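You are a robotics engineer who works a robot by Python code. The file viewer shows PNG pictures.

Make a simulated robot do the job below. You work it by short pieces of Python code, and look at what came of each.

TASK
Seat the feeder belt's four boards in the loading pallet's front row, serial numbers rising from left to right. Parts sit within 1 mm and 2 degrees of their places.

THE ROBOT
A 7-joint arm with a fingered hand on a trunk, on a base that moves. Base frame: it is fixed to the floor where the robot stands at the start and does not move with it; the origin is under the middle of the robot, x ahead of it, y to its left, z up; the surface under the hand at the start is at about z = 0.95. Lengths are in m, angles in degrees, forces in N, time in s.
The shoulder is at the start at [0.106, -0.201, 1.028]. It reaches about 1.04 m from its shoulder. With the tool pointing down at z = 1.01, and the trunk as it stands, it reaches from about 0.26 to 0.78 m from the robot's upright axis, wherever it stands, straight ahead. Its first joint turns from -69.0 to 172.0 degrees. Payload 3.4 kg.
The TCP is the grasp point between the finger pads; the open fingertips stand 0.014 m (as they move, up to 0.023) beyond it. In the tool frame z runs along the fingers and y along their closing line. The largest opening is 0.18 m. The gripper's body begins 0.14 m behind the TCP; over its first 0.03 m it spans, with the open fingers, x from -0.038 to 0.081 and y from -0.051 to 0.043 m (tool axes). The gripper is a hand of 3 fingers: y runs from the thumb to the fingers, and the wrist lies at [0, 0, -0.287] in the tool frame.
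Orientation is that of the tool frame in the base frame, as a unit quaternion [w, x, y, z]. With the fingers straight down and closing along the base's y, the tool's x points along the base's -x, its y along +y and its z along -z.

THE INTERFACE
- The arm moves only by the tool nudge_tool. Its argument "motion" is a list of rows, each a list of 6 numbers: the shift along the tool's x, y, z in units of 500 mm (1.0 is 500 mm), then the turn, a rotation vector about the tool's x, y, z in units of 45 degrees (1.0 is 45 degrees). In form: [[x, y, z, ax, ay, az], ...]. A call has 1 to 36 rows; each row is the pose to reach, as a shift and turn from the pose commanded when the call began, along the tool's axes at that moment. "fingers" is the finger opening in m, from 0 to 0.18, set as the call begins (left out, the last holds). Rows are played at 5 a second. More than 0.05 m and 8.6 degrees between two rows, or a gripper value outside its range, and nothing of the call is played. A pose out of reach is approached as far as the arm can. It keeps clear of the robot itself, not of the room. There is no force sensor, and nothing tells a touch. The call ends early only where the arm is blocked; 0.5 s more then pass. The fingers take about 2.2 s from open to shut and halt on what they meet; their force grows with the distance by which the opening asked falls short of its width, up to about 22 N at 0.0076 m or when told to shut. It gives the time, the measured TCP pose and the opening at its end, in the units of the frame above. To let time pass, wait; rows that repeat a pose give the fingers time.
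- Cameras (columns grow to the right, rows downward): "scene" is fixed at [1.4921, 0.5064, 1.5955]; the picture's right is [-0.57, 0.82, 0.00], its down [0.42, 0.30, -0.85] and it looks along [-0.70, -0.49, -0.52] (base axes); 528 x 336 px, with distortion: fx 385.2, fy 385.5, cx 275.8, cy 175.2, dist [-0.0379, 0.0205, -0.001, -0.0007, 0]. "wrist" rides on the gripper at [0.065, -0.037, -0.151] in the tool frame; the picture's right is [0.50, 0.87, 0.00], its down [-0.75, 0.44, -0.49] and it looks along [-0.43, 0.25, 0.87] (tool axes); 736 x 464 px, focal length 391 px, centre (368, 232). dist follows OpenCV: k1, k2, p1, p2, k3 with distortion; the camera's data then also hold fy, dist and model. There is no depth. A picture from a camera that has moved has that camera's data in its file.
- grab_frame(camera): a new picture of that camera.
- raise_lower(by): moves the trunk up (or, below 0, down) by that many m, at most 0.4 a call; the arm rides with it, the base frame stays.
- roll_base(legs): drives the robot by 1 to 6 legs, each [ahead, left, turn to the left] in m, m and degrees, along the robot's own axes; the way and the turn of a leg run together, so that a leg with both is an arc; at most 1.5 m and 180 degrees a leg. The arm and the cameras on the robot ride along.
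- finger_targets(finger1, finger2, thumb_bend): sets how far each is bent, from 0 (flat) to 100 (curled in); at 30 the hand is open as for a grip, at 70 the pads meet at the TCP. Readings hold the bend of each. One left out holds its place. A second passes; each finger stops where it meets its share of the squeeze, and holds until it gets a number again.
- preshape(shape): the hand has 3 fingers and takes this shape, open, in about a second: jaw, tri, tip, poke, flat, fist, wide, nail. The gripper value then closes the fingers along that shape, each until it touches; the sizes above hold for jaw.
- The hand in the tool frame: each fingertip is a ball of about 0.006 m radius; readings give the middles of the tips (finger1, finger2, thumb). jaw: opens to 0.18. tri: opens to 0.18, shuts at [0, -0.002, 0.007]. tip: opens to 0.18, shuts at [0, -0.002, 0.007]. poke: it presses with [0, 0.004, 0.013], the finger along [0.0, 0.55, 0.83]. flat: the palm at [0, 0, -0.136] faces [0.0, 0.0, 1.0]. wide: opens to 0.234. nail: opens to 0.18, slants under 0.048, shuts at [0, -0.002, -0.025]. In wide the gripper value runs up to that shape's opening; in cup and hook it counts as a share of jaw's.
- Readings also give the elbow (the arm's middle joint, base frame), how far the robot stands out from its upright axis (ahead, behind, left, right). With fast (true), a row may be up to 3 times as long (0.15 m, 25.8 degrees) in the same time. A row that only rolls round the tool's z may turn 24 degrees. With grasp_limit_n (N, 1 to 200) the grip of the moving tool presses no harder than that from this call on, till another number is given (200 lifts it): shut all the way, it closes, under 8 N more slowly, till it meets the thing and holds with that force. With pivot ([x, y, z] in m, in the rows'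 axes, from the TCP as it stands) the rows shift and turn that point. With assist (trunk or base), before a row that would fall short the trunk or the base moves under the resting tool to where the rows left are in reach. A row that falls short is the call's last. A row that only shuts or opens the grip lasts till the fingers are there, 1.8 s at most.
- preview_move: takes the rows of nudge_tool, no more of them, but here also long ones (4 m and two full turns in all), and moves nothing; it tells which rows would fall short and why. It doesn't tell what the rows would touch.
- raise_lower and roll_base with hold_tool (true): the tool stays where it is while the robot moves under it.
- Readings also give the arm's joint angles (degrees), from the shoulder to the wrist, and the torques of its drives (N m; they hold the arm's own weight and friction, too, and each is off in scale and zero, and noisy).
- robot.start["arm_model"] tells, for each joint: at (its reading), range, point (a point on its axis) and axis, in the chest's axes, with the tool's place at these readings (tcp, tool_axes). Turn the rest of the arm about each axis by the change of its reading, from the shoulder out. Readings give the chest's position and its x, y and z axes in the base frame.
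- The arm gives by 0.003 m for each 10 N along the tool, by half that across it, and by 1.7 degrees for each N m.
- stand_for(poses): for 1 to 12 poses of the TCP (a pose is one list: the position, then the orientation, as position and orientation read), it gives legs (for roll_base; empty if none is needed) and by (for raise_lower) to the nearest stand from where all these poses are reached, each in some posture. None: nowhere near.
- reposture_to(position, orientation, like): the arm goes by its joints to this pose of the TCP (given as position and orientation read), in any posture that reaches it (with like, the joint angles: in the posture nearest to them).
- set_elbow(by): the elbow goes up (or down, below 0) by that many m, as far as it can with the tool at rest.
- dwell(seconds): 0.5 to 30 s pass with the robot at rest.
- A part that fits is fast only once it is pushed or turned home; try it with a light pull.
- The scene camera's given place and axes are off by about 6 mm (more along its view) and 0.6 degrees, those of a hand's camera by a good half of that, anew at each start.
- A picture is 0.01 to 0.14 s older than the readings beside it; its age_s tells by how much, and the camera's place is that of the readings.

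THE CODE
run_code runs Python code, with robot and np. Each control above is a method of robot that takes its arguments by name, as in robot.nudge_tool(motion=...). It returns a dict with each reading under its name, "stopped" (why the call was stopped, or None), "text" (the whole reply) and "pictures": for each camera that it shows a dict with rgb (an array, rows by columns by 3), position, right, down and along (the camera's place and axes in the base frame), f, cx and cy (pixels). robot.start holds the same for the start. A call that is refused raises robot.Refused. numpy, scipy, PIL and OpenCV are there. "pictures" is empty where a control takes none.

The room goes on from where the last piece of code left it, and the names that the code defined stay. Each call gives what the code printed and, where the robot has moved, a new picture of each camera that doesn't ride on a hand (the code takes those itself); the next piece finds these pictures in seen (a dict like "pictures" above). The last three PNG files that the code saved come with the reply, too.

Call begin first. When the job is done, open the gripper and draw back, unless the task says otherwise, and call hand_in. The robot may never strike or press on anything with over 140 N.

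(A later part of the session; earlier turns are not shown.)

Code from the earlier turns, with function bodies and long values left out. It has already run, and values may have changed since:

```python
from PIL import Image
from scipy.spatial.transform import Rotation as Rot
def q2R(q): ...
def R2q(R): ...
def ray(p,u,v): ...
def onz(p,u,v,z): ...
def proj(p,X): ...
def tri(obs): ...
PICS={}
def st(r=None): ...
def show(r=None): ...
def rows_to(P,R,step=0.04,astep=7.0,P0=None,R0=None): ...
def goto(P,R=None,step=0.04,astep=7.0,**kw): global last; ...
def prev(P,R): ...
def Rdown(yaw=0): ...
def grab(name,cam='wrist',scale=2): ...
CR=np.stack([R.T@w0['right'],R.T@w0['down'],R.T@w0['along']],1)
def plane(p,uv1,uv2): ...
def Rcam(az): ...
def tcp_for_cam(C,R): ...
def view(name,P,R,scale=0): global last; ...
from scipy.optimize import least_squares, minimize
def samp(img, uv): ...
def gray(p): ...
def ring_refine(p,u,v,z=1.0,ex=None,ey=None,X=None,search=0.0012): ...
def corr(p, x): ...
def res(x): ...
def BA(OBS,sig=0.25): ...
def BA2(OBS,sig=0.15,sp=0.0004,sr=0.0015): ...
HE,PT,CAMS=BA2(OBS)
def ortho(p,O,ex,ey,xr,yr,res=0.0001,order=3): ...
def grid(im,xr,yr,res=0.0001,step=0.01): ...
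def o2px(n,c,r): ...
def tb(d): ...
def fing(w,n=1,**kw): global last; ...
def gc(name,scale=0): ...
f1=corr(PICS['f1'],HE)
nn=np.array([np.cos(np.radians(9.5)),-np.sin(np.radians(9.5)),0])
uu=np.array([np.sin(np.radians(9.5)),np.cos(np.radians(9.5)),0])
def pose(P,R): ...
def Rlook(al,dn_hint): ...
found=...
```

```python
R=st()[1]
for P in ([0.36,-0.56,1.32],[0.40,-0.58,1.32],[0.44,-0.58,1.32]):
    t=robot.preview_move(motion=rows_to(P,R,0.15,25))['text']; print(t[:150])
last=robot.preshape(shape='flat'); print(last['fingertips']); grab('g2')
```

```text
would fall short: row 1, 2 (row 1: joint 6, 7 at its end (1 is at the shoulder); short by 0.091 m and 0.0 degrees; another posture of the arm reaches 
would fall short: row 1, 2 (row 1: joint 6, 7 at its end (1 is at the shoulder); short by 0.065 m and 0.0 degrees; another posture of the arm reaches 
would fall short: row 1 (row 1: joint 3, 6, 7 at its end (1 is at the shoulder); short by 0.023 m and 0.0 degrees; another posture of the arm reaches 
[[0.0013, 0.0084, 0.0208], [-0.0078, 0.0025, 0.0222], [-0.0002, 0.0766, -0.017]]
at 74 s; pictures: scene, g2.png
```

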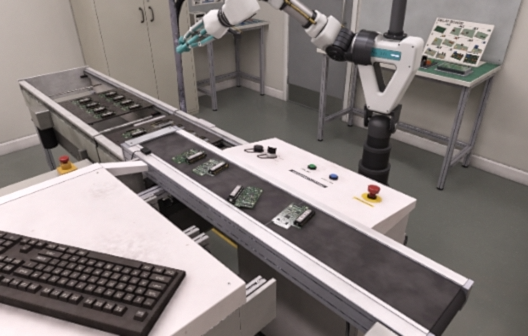

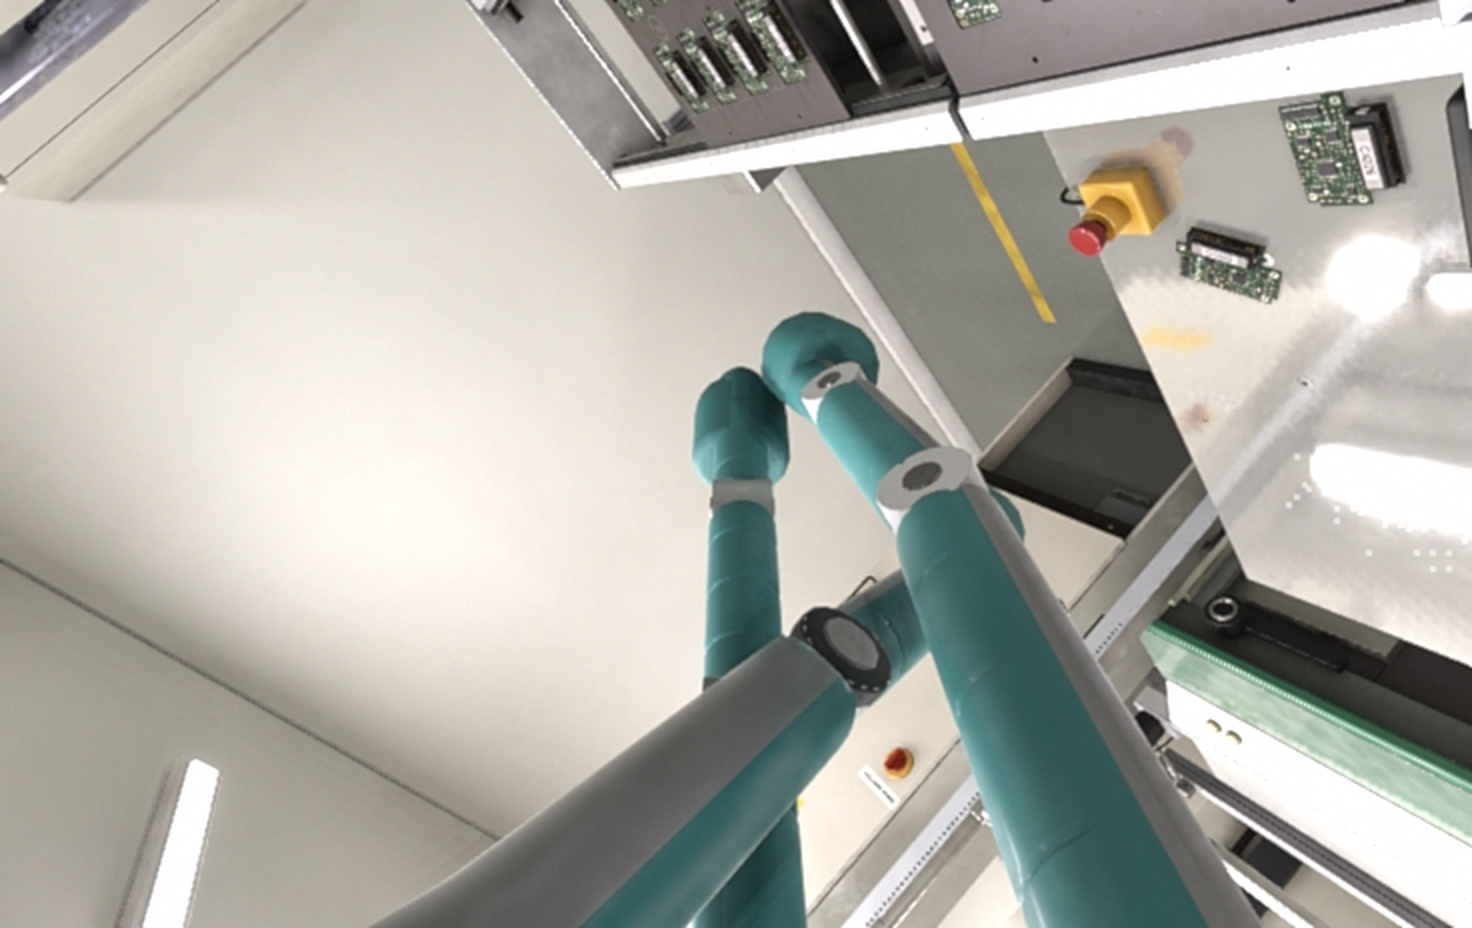

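```python
last=robot.preshape(shape='jaw')
goto([0.58,-0.35,1.22],Rdown(-10)); show()
def NU(n,u,z=0): return nn*n+uu*u+np.array([0,0,z])
def nu(X): X=np.array(list(X)+[0]*(3-len(X))); return np.round([X@nn,X@uu,X[2]],4)
def base_to(n,u,h=-9.5,**kw):
    global last
    x,y,hd=last['robot x, y, heading']; T=NU(n,u); a=np.radians(hd); d=T[:2]-[x,y]
    legs=[]
    if abs(h-hd)>1: legs.append([0,0,h-hd]); a=np.radians(h)
    legs.append([d[0]*np.cos(a)+d[1]*np.sin(a),-d[0]*np.sin(a)+d[1]*np.cos(a),0])
    last=robot.roll_base(legs=legs,**kw); show(); print('base n,u',nu(last['robot x, y, heading'][:2]),last['stands out'])
base_to(0.10,-0.08)
```

```text
t 78.3 pos [0.583, -0.3518, 1.2194] q [0.002, 0.089, 0.996, -0.004] open 0.1796 stop None 
  J [130.3, 47.7, -113.1, 65.2, -70.7, 105.9, 115.2] elbow [0.2607, -0.4639, 1.4031] base [-0.0035, 0.0024, 0.1] trunk [-0.347, 0.195]
t 81.0 pos [0.6074, -0.5466, 1.2185] q [0.0, 0.172, 0.985, 0.001] open 0.1796 stop None 
  J [130.3, 46.6, -112.8, 65.6, -70.2, 105.9, 116.6] elbow [0.2734, -0.5955, 1.4108] base [0.0881, -0.0966, -9.8] trunk [-0.347, 0.195]
base n,u [ 0.1028 -0.0807  0.    ] [0.684, 0.291, 0.253, 0.561]
at 81 s; pictures: scene
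```

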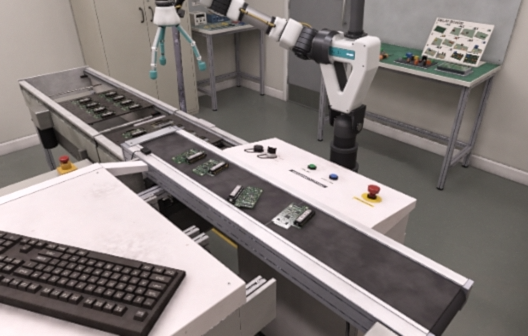

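```python
POLE=np.array([0.228,-0.957])
def clear():
    P,R=st(); W=P-0.287*R[:,2]; E=np.array(last['elbow'])
    d=min(np.linalg.norm((E+(W-E)*t)[:2]-POLE) for t in np.linspace(0,1,30)); print('  pole dist forearm %.3f tcp %.3f'%(d,np.linalg.norm(P[:2]-POLE)),'tcp nu',nu(P),'elbow nu',nu(E))
goto(NU(0.56,-0.55,1.1),Rdown(-30)); clear()
view('p1',NU(0.55,-0.58,0.97),Rdown(-40),2); clear()
view('p2',NU(0.54,-0.59,0.90),Rdown(-40),2); clear()
```

```text
pole dist forearm 0.299 tcp 0.418 tcp nu [ 0.5566 -0.5257  1.1105] elbow nu [ 0.2305 -0.6444  1.3057]
p1 t 85.1 pos [0.4417, -0.6911, 0.955] q [-0.001, 0.348, 0.938, 0.011] open 0.1796 stop None 
  J [119.2, 85.2, -117.7, 91.6, -87.5, 88.9, 126.9] elbow [0.0852, -0.6895, 1.255] base [0.0878, -0.1022, -9.7] trunk [-0.347, 0.195]
  pole dist forearm 0.264 tcp 0.341 tcp nu [ 0.5497 -0.6087  0.955 ] elbow nu [ 0.1978 -0.666   1.255 ]
p2 t 87.5 pos [0.4348, -0.6671, 0.9018] q [0.0, 0.34, 0.94, -0.003] open 0.1796 stop None 
  J [113.1, 85.2, -119.6, 94.8, -89.7, 81.3, 129.4] elbow [0.0834, -0.6874, 1.2484] base [0.0888, -0.0966, -9.6] trunk [-0.347, 0.195]
  pole dist forearm 0.278 tcp 0.356 tcp nu [ 0.5389 -0.5862  0.9018] elbow nu [ 0.1957 -0.6642  1.2484]
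at 88 s; pictures: scene, p1.png, p2.png
```

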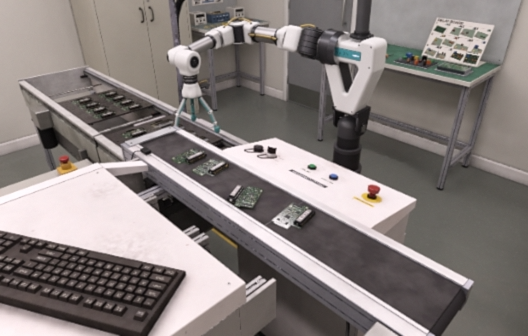

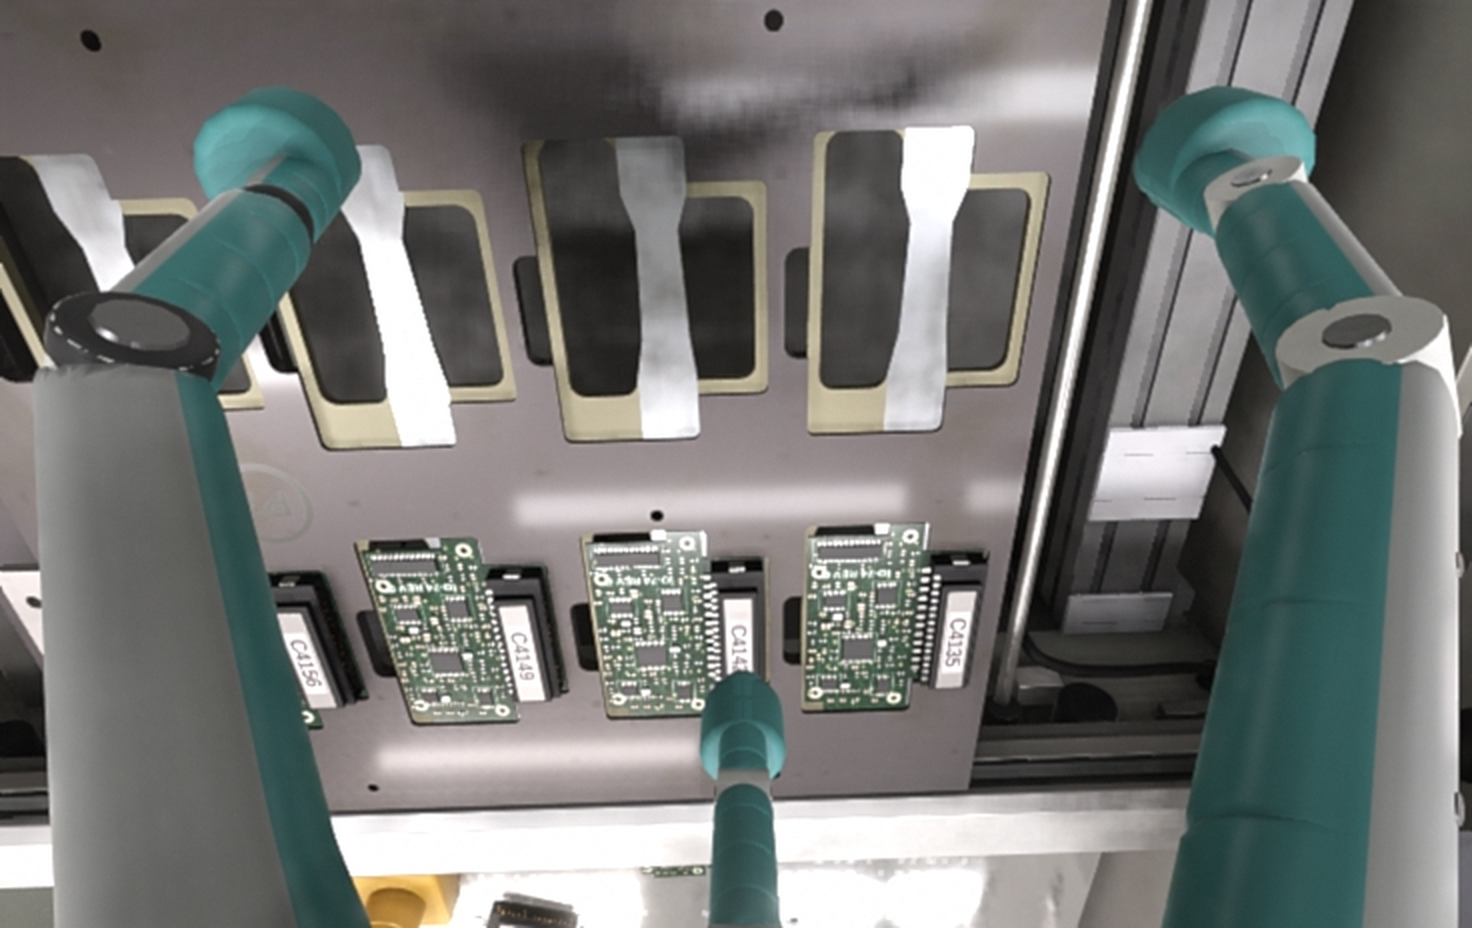

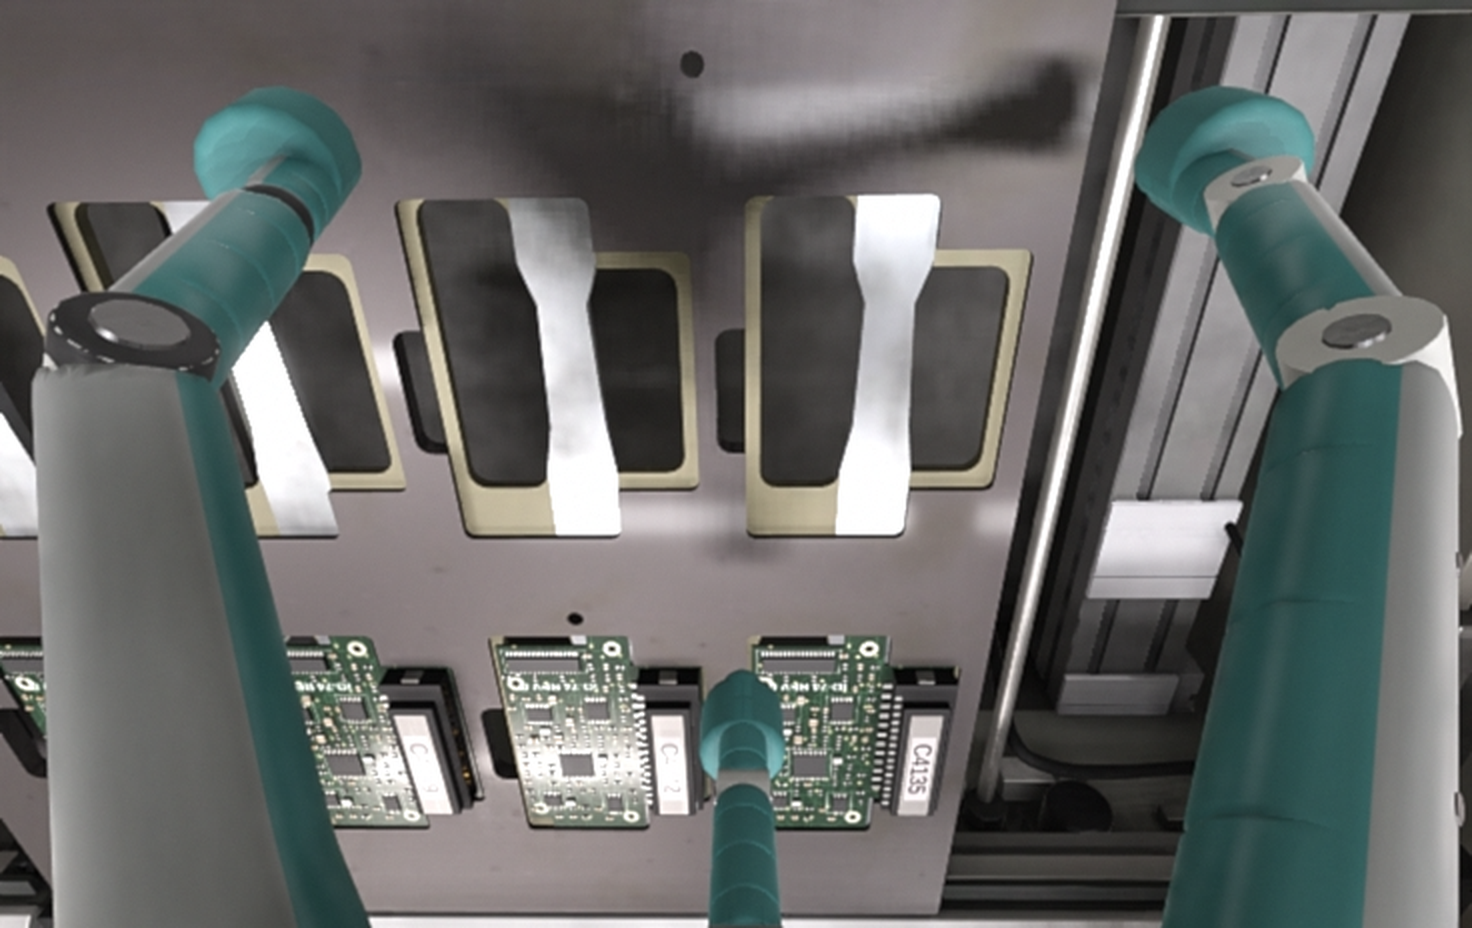

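```python
def line():
    r=last; print(r['t'],nu(r['position']),r['orientation'],r['robot x, y, heading'],r['chest position'],r['chest axes'][2],r['joint angles'])
line()
for i in range(4):
    last=robot.dwell(seconds=0.5); line()
print(last['text'])
```

```text
87.5 [ 0.5389 -0.5862  0.9018] [0.0, 0.34, 0.94, -0.003] [0.0888, -0.0966, -9.6] [0.1017, -0.1089, 1.2414] [0.038, -0.0131, 0.9992] [113.1, 85.2, -119.6, 94.8, -89.7, 81.3, 129.4]
88.0 [ 0.5414 -0.5864  0.9019] [-0.001, 0.341, 0.94, -0.004] [0.0889, -0.0962, -9.6] [0.102, -0.1096, 1.2417] [0.0381, -0.013, 0.9992] [113.2, 85.1, -119.6, 95.0, -89.8, 81.4, 129.7]
88.5 [ 0.5414 -0.5866  0.9017] [-0.001, 0.341, 0.94, -0.004] [0.0889, -0.0962, -9.6] [0.1019, -0.1095, 1.2417] [0.038, -0.0129, 0.9992] [113.2, 85.1, -119.6, 95.0, -89.8, 81.4, 129.6]
89.0 [ 0.5414 -0.5868  0.9016] [-0.001, 0.341, 0.94, -0.004] [0.0889, -0.0963, -9.6] [0.1019, -0.1095, 1.2417] [0.0381, -0.0129, 0.9992] [113.2, 85.1, -119.6, 94.9, -89.8, 81.4, 129.6]
89.6 [ 0.5414 -0.5868  0.9016] [0.0, 0.342, 0.94, -0.003] [0.0889, -0.0963, -9.6] [0.1019, -0.1095, 1.2417] [0.0381, -0.0129, 0.9992] [113.2, 85.1, -119.6, 94.9, -89.8, 81.4, 129.6]
t: 89.6
position: [0.4371, -0.6681, 0.9016]
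orientation: [0.0, 0.342, 0.94, -0.003]
opening: 0.1796
shape: jaw
bend: [30.0, 30.0, 30.0]
fingertips: [[0.0842, 0.0481, 0.0065], [-0.0832, 0.0483, 0.0071], [-0.0002, -0.0974, 0.007]]
joint angles: [113.2, 85.1, -119.6, 94.9, -89.8, 81.4, 129.6]
joint torques: [12.14, -7.67, 9.92, -0.01, 0.69, -0.15, 0.0]
elbow: [0.0854, -0.6853, 1.2457]
trunk travel left (down, up): [-0.347, 0.195]
robot x, y, heading: [0.0889, -0.0963, -9.6]
stands out: [0.539, 0.287, 0.253, 0.652]
chest position: [0.1019, -0.1095, 1.2417]
chest axes: [[0.9851, -0.1673, -0.0397], [0.1677, 0.9858, 0.0063], [0.0381, -0.0129, 0.9992]]
at 90 s; pictures: scene
```

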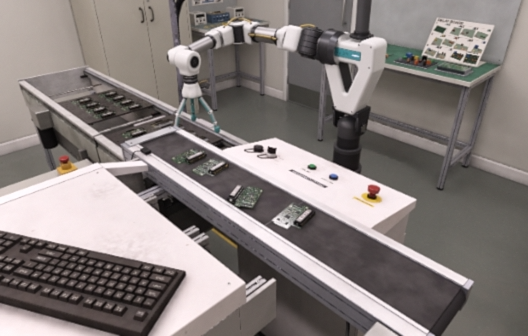

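```python
def settle(tol=0.0004,n=8):
    global last
    for i in range(n):
        P0=st()[0]; last=robot.dwell(seconds=0.5)
        if np.linalg.norm(st()[0]-P0)<tol: return i+1
    print('not settled'); return n
def srows(P,R,v=0.09,w=25.,P0=None,R0=None):
    if P0 is None: P0,R0=st()
    d=R0.T@(np.array(P)-P0); rv=Rot.from_matrix(R0.T@R).as_rotvec(); L=np.linalg.norm(d); A=np.degrees(np.linalg.norm(rv))
    n=int(max(2,np.ceil(L/v*5),np.ceil(A/w*5),np.ceil(5*np.sqrt(L/0.04))))
    n=min(n,36); ss=(1-np.cos(np.pi*np.arange(1,n+1)/n))/2
    return [list(d*t/0.5)+list(np.degrees(rv)*t/45) for t in ss]
def mv(P,R=None,v=0.09,w=25.,check=True,sett=True,**kw):
    global last
    if R is None: R=st()[1]
    rows=srows(P,R,v,w)
    if check:
        t=robot.preview_move(motion=rows)['text']
        if 'every row' not in t: raise RuntimeError(t[:400])
    last=robot.nudge_tool(motion=rows,**kw)
    if last['stopped']: print('STOPPED',last['stopped'])
    if sett: settle()
    return last
def view(name,P,R,scale=0):
    mv(P,R); print(name,end=' '); show(); return gc(name,scale)
gc('p2b')
view('p3',NU(0.55,-0.66,0.90),Rdown(-10)); clear()
view('p4',NU(0.56,-0.74,0.90),Rdown(-40),2); clear()
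```

```text
p3 t 92.7 pos [0.4359, -0.7368, 0.9047] q [-0.002, 0.087, 0.996, 0.0] open 0.1796 stop None 
  J [111.0, 85.4, -117.1, 83.7, -88.0, 81.8, 88.1] elbow [0.0852, -0.6883, 1.2486] base [0.0889, -0.0963, -9.6] trunk [-0.347, 0.195]
  pole dist forearm 0.247 tcp 0.303 tcp nu [ 0.5515 -0.6548  0.9047] elbow nu [ 0.1976 -0.6648  1.2486]
p4 t 95.3 pos [0.429, -0.8217, 0.8992] q [0.001, 0.342, 0.94, -0.001] open 0.1796 stop None 
  J [107.3, 83.0, -116.6, 67.2, -84.2, 79.7, 103.5] elbow [0.0976, -0.688, 1.2503] base [0.0889, -0.0963, -9.6] trunk [-0.347, 0.195]
  pole dist forearm 0.201 tcp 0.242 tcp nu [ 0.5587 -0.7396  0.8992] elbow nu [ 0.2098 -0.6625  1.2503]
at 95 s; pictures: scene, p4.png
```

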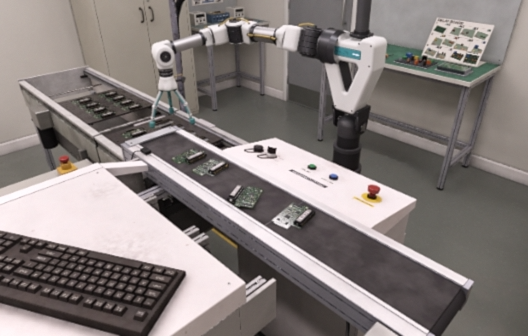

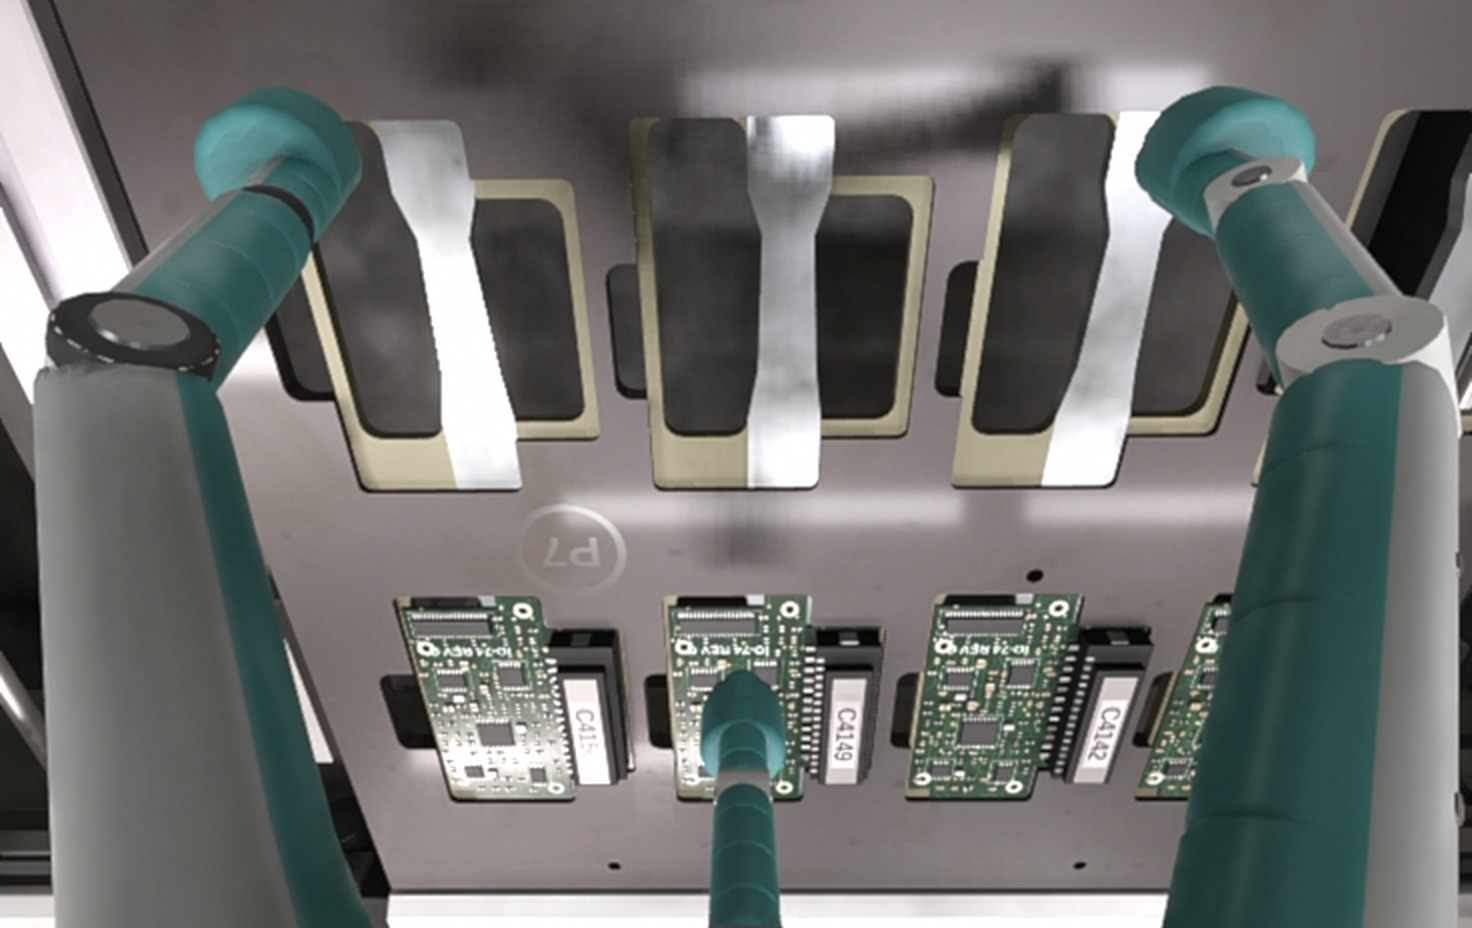

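```python
view('p5',NU(0.66,-0.72,0.90),Rdown(-40),2); clear()
view('p6',NU(0.64,-0.68,0.91),Rdown(50),2); clear()
view('p7',NU(0.60,-0.66,0.93),Rdown(140),2); clear()
```

```text
p5 t 98.0 pos [0.5336, -0.818, 0.9021] q [0.0, 0.341, 0.94, 0.001] open 0.1796 stop None 
  J [99.6, 65.8, -115.9, 48.0, -75.1, 78.0, 100.1] elbow [0.2062, -0.6656, 1.2585] base [0.089, -0.0963, -9.6] trunk [-0.355, 0.187]
  pole dist forearm 0.255 tcp 0.336 tcp nu [ 0.6613 -0.7187  0.9021] elbow nu [ 0.3132 -0.6224  1.2585]
p6 t 102.3 pos [0.5172, -0.7771, 0.9076] q [0.001, -0.421, 0.907, -0.002] open 0.1796 stop None 
  J [100.9, 71.4, -112.2, 62.0, -81.4, 78.8, 19.8] elbow [0.1746, -0.6813, 1.2605] base [0.0889, -0.0963, -9.6] trunk [-0.355, 0.187]
  pole dist forearm 0.251 tcp 0.341 tcp nu [ 0.6384 -0.6811  0.9076] elbow nu [ 0.2847 -0.6431  1.2605]
p7 t 106.8 pos [0.4813, -0.7495, 0.93] q [0.0, 0.94, -0.34, -0.002] open 0.1796 stop None 
  J [99.8, 78.1, -105.5, 73.3, -86.4, 83.3, -65.1] elbow [0.1299, -0.6862, 1.2616] base [0.0889, -0.0963, -9.6] trunk [-0.362, 0.18]
  pole dist forearm 0.249 tcp 0.327 tcp nu [ 0.5984 -0.6598  0.93  ] elbow nu [ 0.2414 -0.6553  1.2616]
at 107 s; pictures: scene, p5.png, p6.png, p7.png
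```

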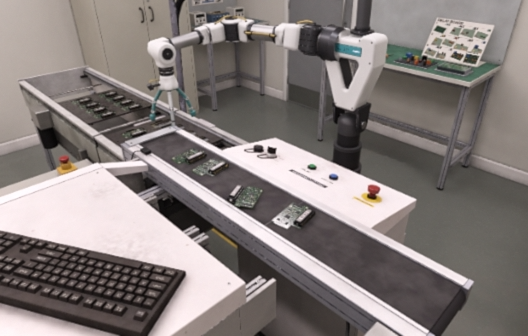

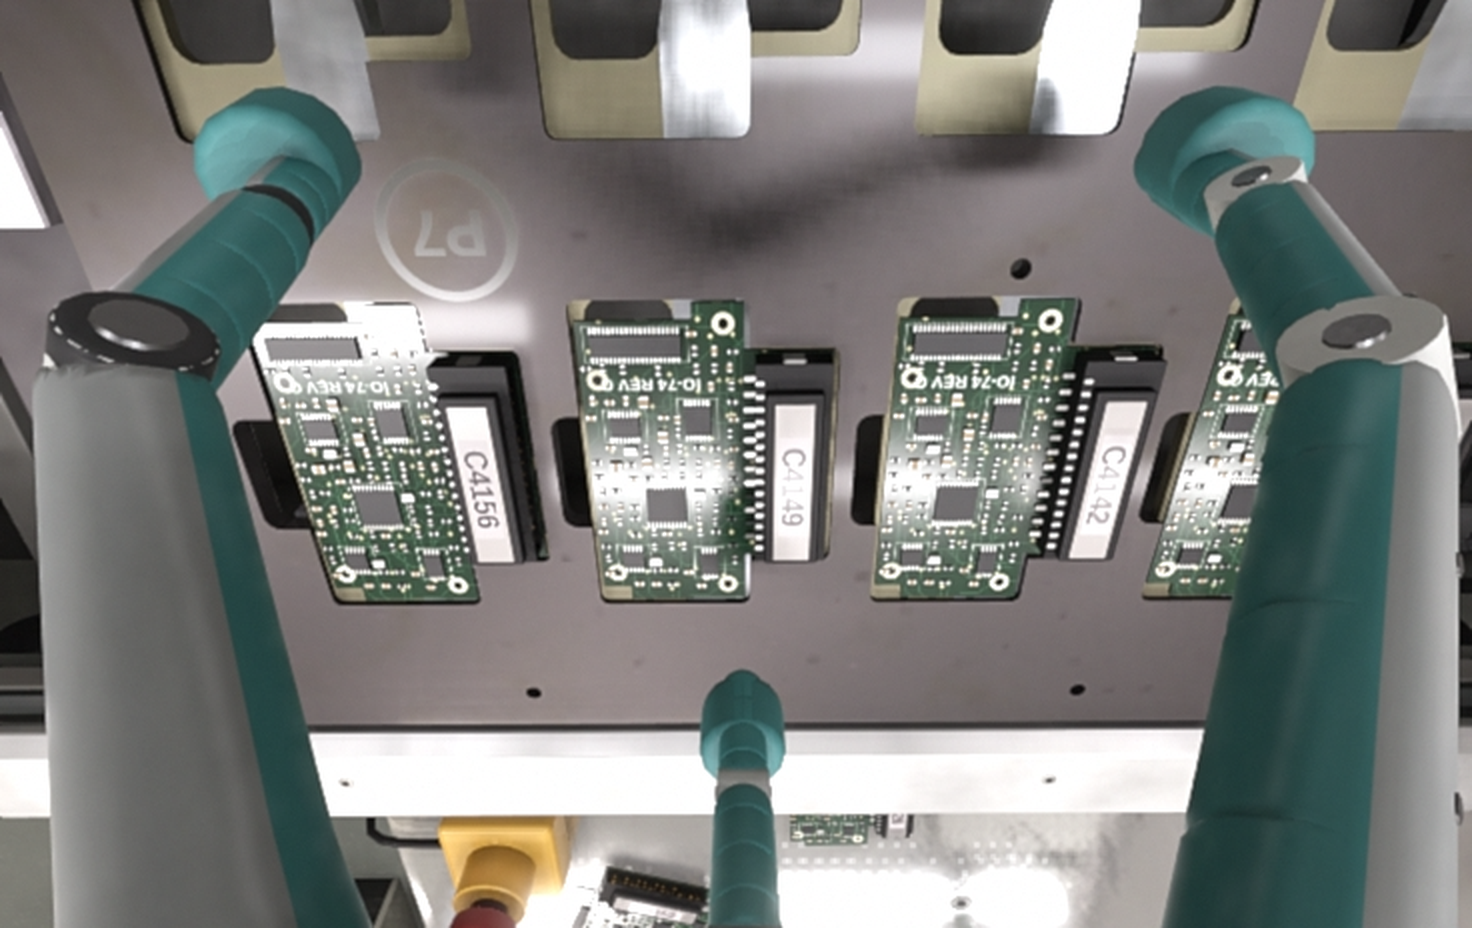

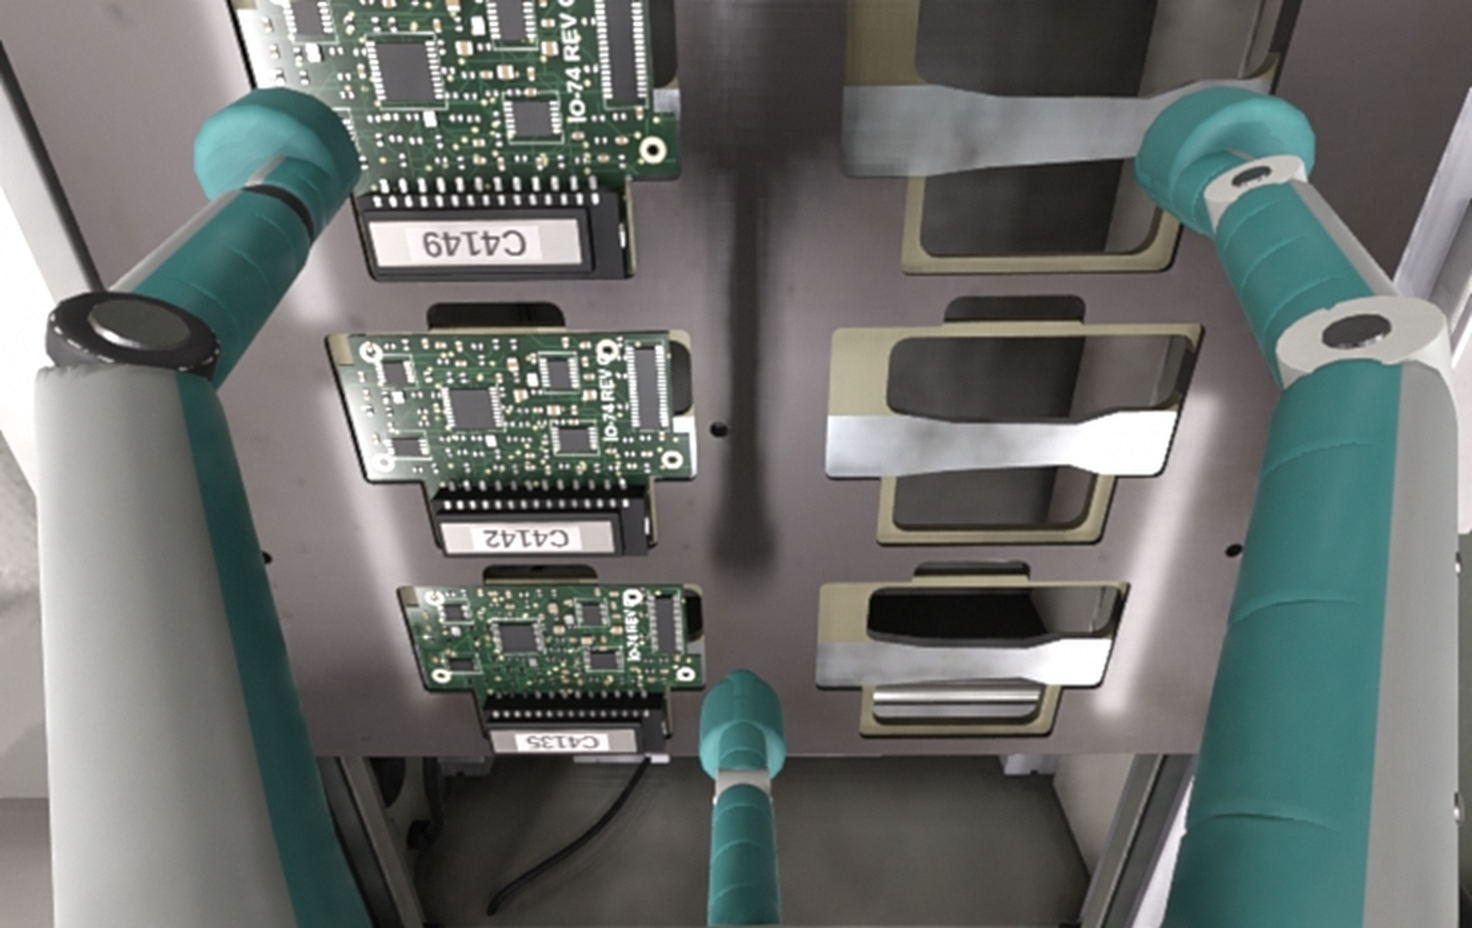

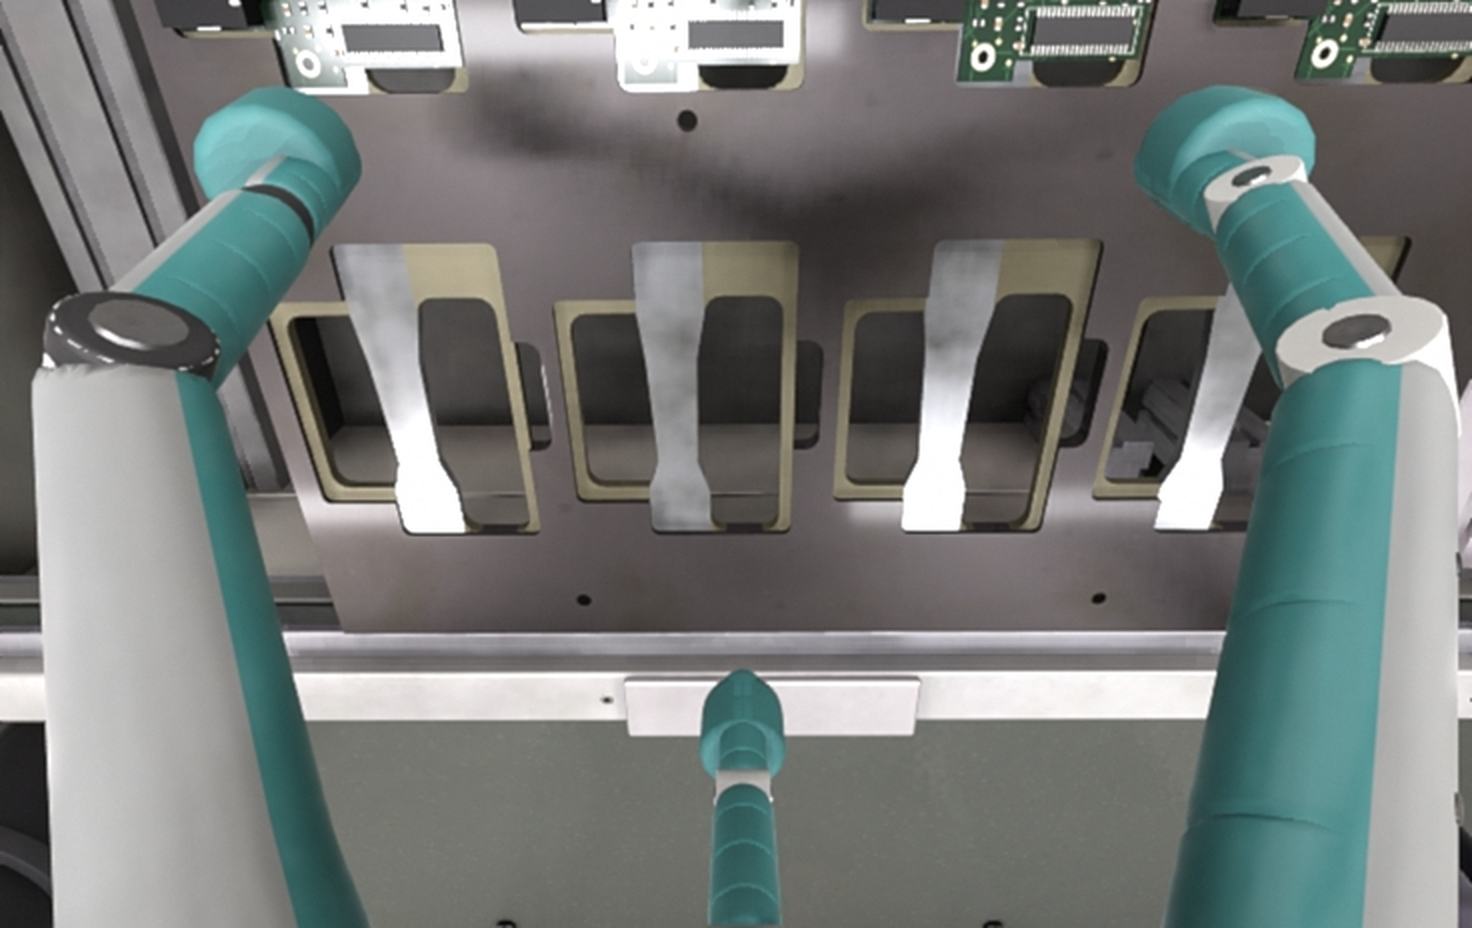

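```python
def hole_refine(p,X,search=0.003,rad=0.0025):
    g=gray(p); xs=np.arange(-0.0045,0.00451,0.00025); gx,gy=np.meshgrid(xs,xs); rr=np.hypot(gx,gy); m=rr<0.0045; gx,gy,rr=gx[m],gy[m],rr[m]
    T=1/(1+np.exp(-(rr-rad)/0.0003)); T=T-T.mean(); T/=np.linalg.norm(T)
    def f(d):
        I=samp(g,proj(p,X+np.stack([gx+d[0]*1e-3,gy+d[1]*1e-3,0*gx],1))); I=I-I.mean(); return -(I@T)/(np.linalg.norm(I)+1e-9)
    ss=np.arange(-search,search+1e-9,0.0006)*1e3; d0=min(((a,b) for a in ss for b in ss),key=f)
    o=minimize(f,d0,method='Nelder-Mead',options=dict(xatol=0.005,fatol=1e-5,initial_simplex=np.array([d0,np.add(d0,[.2,0]),np.add(d0,[0,.2])])))
    return proj(p,X+np.array([o.x[0],o.x[1],0])*1e-3)[0],-o.fun
PICS['p1_c']=corr(PICS['p1'],HE)
p5=PICS['p5_c'];p6=PICS['p6_c'];p7=PICS['p7_c'];p1=PICS['p1_c']
print(tri([(p5,1021/2,268/2),(p6,718/2,429/2),(p7,687/2,121/2)]),tri([(p5,1050/2,320/2),(p6,672/2,459/2)]))
ZP=tri([(p5,1021/2,268/2),(p6,718/2,429/2),(p7,687/2,121/2)])[0][2]
G={}
for k,(p_,u,v) in {'H3':(p5,1021,268),'H4':(p5,1077,690),'H5':(p5,534,692),'H1':(p7,584,600),'H2':(p7,1098,598),
 '5A':(p6,686,675),'5B':(p6,632,596),'5C':(p6,434,597),'5D':(p6,442,675),'6A':(p5,1050,320),'6B':(p5,912,377),'6C':(p5,891,571),'6D':(p5,999,581),
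 '7A':(p5,722,322),'7B':(p5,597,379),'7C':(p5,618,572),'7D':(p5,728,583),'8B':(p5,284,382),'8C':(p5,346,573),'8D':(p5,458,584),'8A':(PICS['p4_c'],522,610)}.items(): G[k]=onz(p_,u/2,v/2,ZP)
POBS=[]
for n in ('p2b','p3','p4','p5','p6','p7'):
    q=PICS[n+'_c']; got=[]
    for k,X in G.items():
        uv=proj(q,X)[0]
        if 6<uv[0]<730 and 6<uv[1]<458:
            uv2,sc=hole_refine(q,X) if k[0]=='H' else ring_refine(q,0,0,X=X,search=0.002)
            if sc>(0.8 if k[0]=='H' else 0.62): POBS.append((n,k,uv2)); got.append(k)
    print(n,got)
cnt={k:sum(1 for o_ in POBS if o_[1]==k) for k in G}; POBS=[o_ for o_ in POBS if cnt[o_[1]]>1]
HE2,PP,PCAMS=BA2(POBS)
for k in PP: print(k,cnt[k],nu(PP[k]))
for b in '5678':
    if all(b+i in PP for i in 'ABCD'): print([float(round(np.linalg.norm(PP[b+i]-PP[b+j])*1e3,2)) for i,j in ('AB','AC','AD','BC','BD','CD')])
```

```text
(array([ 0.5313, -0.7421,  0.8405]), [array([0.5, 0.2]), array([ 0.8, -0.2]), array([ 0.3, -0.8])]) (array([ 0.5484, -0.7334,  0.8386]), [array([0.4, 0.3]), array([ 0.2, -0.4])])
p2b ['H3', 'H1', '5A', '5D', '6A', '6B', '6C', '6D', '7A']
p3 ['H3', 'H4', 'H1', '5A', '5C', '6A', '6B', '6C', '6D', '7A', '7D']
p4 ['H3', 'H4', 'H5', '5B', '5C', '6A', '6C', '7A', '7B', '7D', '8B', '8A']
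p5 ['H3', 'H4', 'H5', '5B', '5C', '6A', '6B', '6C', '6D', '7A', '7B', '7C', '7D', '8B', '8C', '8D']
p6 ['H1', '5A', '5B', '5C', '5D', '6A', '6B', '6C', '6D', '7A']
p7 ['H3', 'H1', 'H2', '5A', '7A', '8A']
rms 0.04995196749599905 [-0.9312  2.4279  1.2463] [ 0.0098 -0.2705  0.1355] 9.566239039523524e-05
[0.0003 0.0015 0.0026 0.0012 0.0015 0.0023 0.0017]
p2b [ 0.03 -0.03 -0.13] [ 0.06 -0.01  0.13]
p3 [-0.08  0.05  0.2 ] [-0.05  0.02 -0.08]
p4 [-0.26 -0.34  0.34] [ 0.03 -0.04 -0.05]
p5 [ 0.08  0.43 -0.63] [ 0.01  0.01 -0.01]
p6 [ 0.15  0.29 -0.1 ] [-0.03 -0.03 -0.02]
p7 [ 0.06 -0.36  0.35] [-0.01  0.02  0.03]
5A 4 [ 0.6612 -0.5426  0.8431]
5B 3 [ 0.6781 -0.5795  0.8431]
5C 4 [ 0.7478 -0.5793  0.8431]
5D 2 [ 0.7527 -0.5426  0.8431]
6A 5 [ 0.6612 -0.634   0.8431]
6B 4 [ 0.6782 -0.6709  0.843 ]
6C 5 [ 0.7479 -0.6706  0.8431]
6D 4 [ 0.7526 -0.634   0.8432]
7A 6 [ 0.6613 -0.7254  0.8431]
7B 2 [ 0.6782 -0.7622  0.8432]
7D 3 [ 0.7529 -0.7253  0.8431]
8A 2 [ 0.6614 -0.8167  0.8432]
8B 2 [ 0.6782 -0.8534  0.8432]
H1 4 [ 0.476  -0.5984  0.8448]
H3 5 [ 0.6463 -0.6452  0.8445]
H4 3 [ 0.8017 -0.5982  0.8444]
H5 2 [ 0.8017 -0.7973  0.8445]
[40.59, 94.03, 91.56, 69.69, 83.28, 36.97]
[40.6, 94.09, 91.38, 69.69, 83.03, 36.9]
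at 107 s; pictures: none, as the robot has not moved
```

```python
RING={'A':np.array([-0.017,0.037,0]),'B':np.zeros(3),'C':np.array([0.07,0,0]),'D':np.array([0.075,0.037,0])}
ks=[k for k in PP if k[0]!='H']
def fres(x):
    R=Rot.from_rotvec(x[3:6]).as_matrix()
    return np.concatenate([x[:3]+x[6]*R@(RING[k[1]]+np.array([0,-(int(k[0])-5)*x[7],0]))-PP[k] for k in ks])*1e3
o=least_squares(fres,np.r_[PP['5B'],0,0,-0.166,1,0.092]); print(o.x,np.degrees(o.x[3:6]),o.fun.std(),np.abs(o.fun).max())
PO=o.x[:3];PR=Rot.from_rotvec(o.x[3:6]).as_matrix();PS=o.x[6];PITCH=o.x[7]
def cam_in(q,O,R,S=1.):
    q=dict(q); q['position']=R.T@(q['position']-O)/S
    for k in ('right','down','along'): q[k]=R.T@q[k]
    return q
LC={n:cam_in(c,PO,PR,PS) for n,c in PCAMS.items()}
LP={k:PR.T@(X-PO)/PS for k,X in PP.items()}
for k in LP:
    if k[0]=='H': print(k,LP[k]*1e3)
ZT=0.0014
E1=np.array([1.,0,0]);E2=np.array([0,1.,0])
def gam(im,g=0.7): return (255*(im/255.)**g).astype(np.uint8)
xr=(-0.03,0.09);yr=(-0.02,0.08)
Image.fromarray(grid(gam(ortho(LC['p5'],np.array([0,-2*PITCH,ZT]),E1,E2,xr,yr)),xr,yr)).save('c.png')
Image.fromarray(grid(gam(ortho(LC['p4'],np.array([-0.15,-2*PITCH,ZT]),E1,E2,xr,yr)),xr,yr)).save('d.png')
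Image.fromarray(grid(gam(ortho(LC['p6'],np.array([0,-1*PITCH,ZT]),E1,E2,xr,yr)),xr,yr)).save('e.png')
for n in LC: print(n,LC[n]['position'])
```

```text
[ 0.5732 -0.6834  0.8431 -0.0004 -0.0003 -0.1651  0.9949  0.0918] [-0.023  -0.0176 -9.4594] 0.06058252162551849 0.15555543888123857
H1 [-203.1046  -18.8992    1.7597]
H3 [-32.0002 -66.0232   1.416 ]
H4 [124.2142 -18.9613   1.2771]
H5 [ 124.1114 -219.0993    1.3129]
p2b [-0.2115 -0.0058  0.2109]
p3 [-0.1908 -0.1115  0.2135]
p4 [-0.1934 -0.162   0.2084]
p5 [-0.091  -0.1417  0.2107]
p6 [-0.0404 -0.1746  0.2166]
p7 [-0.007  -0.0814  0.2389]
at 107 s; pictures: c.png, d.png, e.png
```

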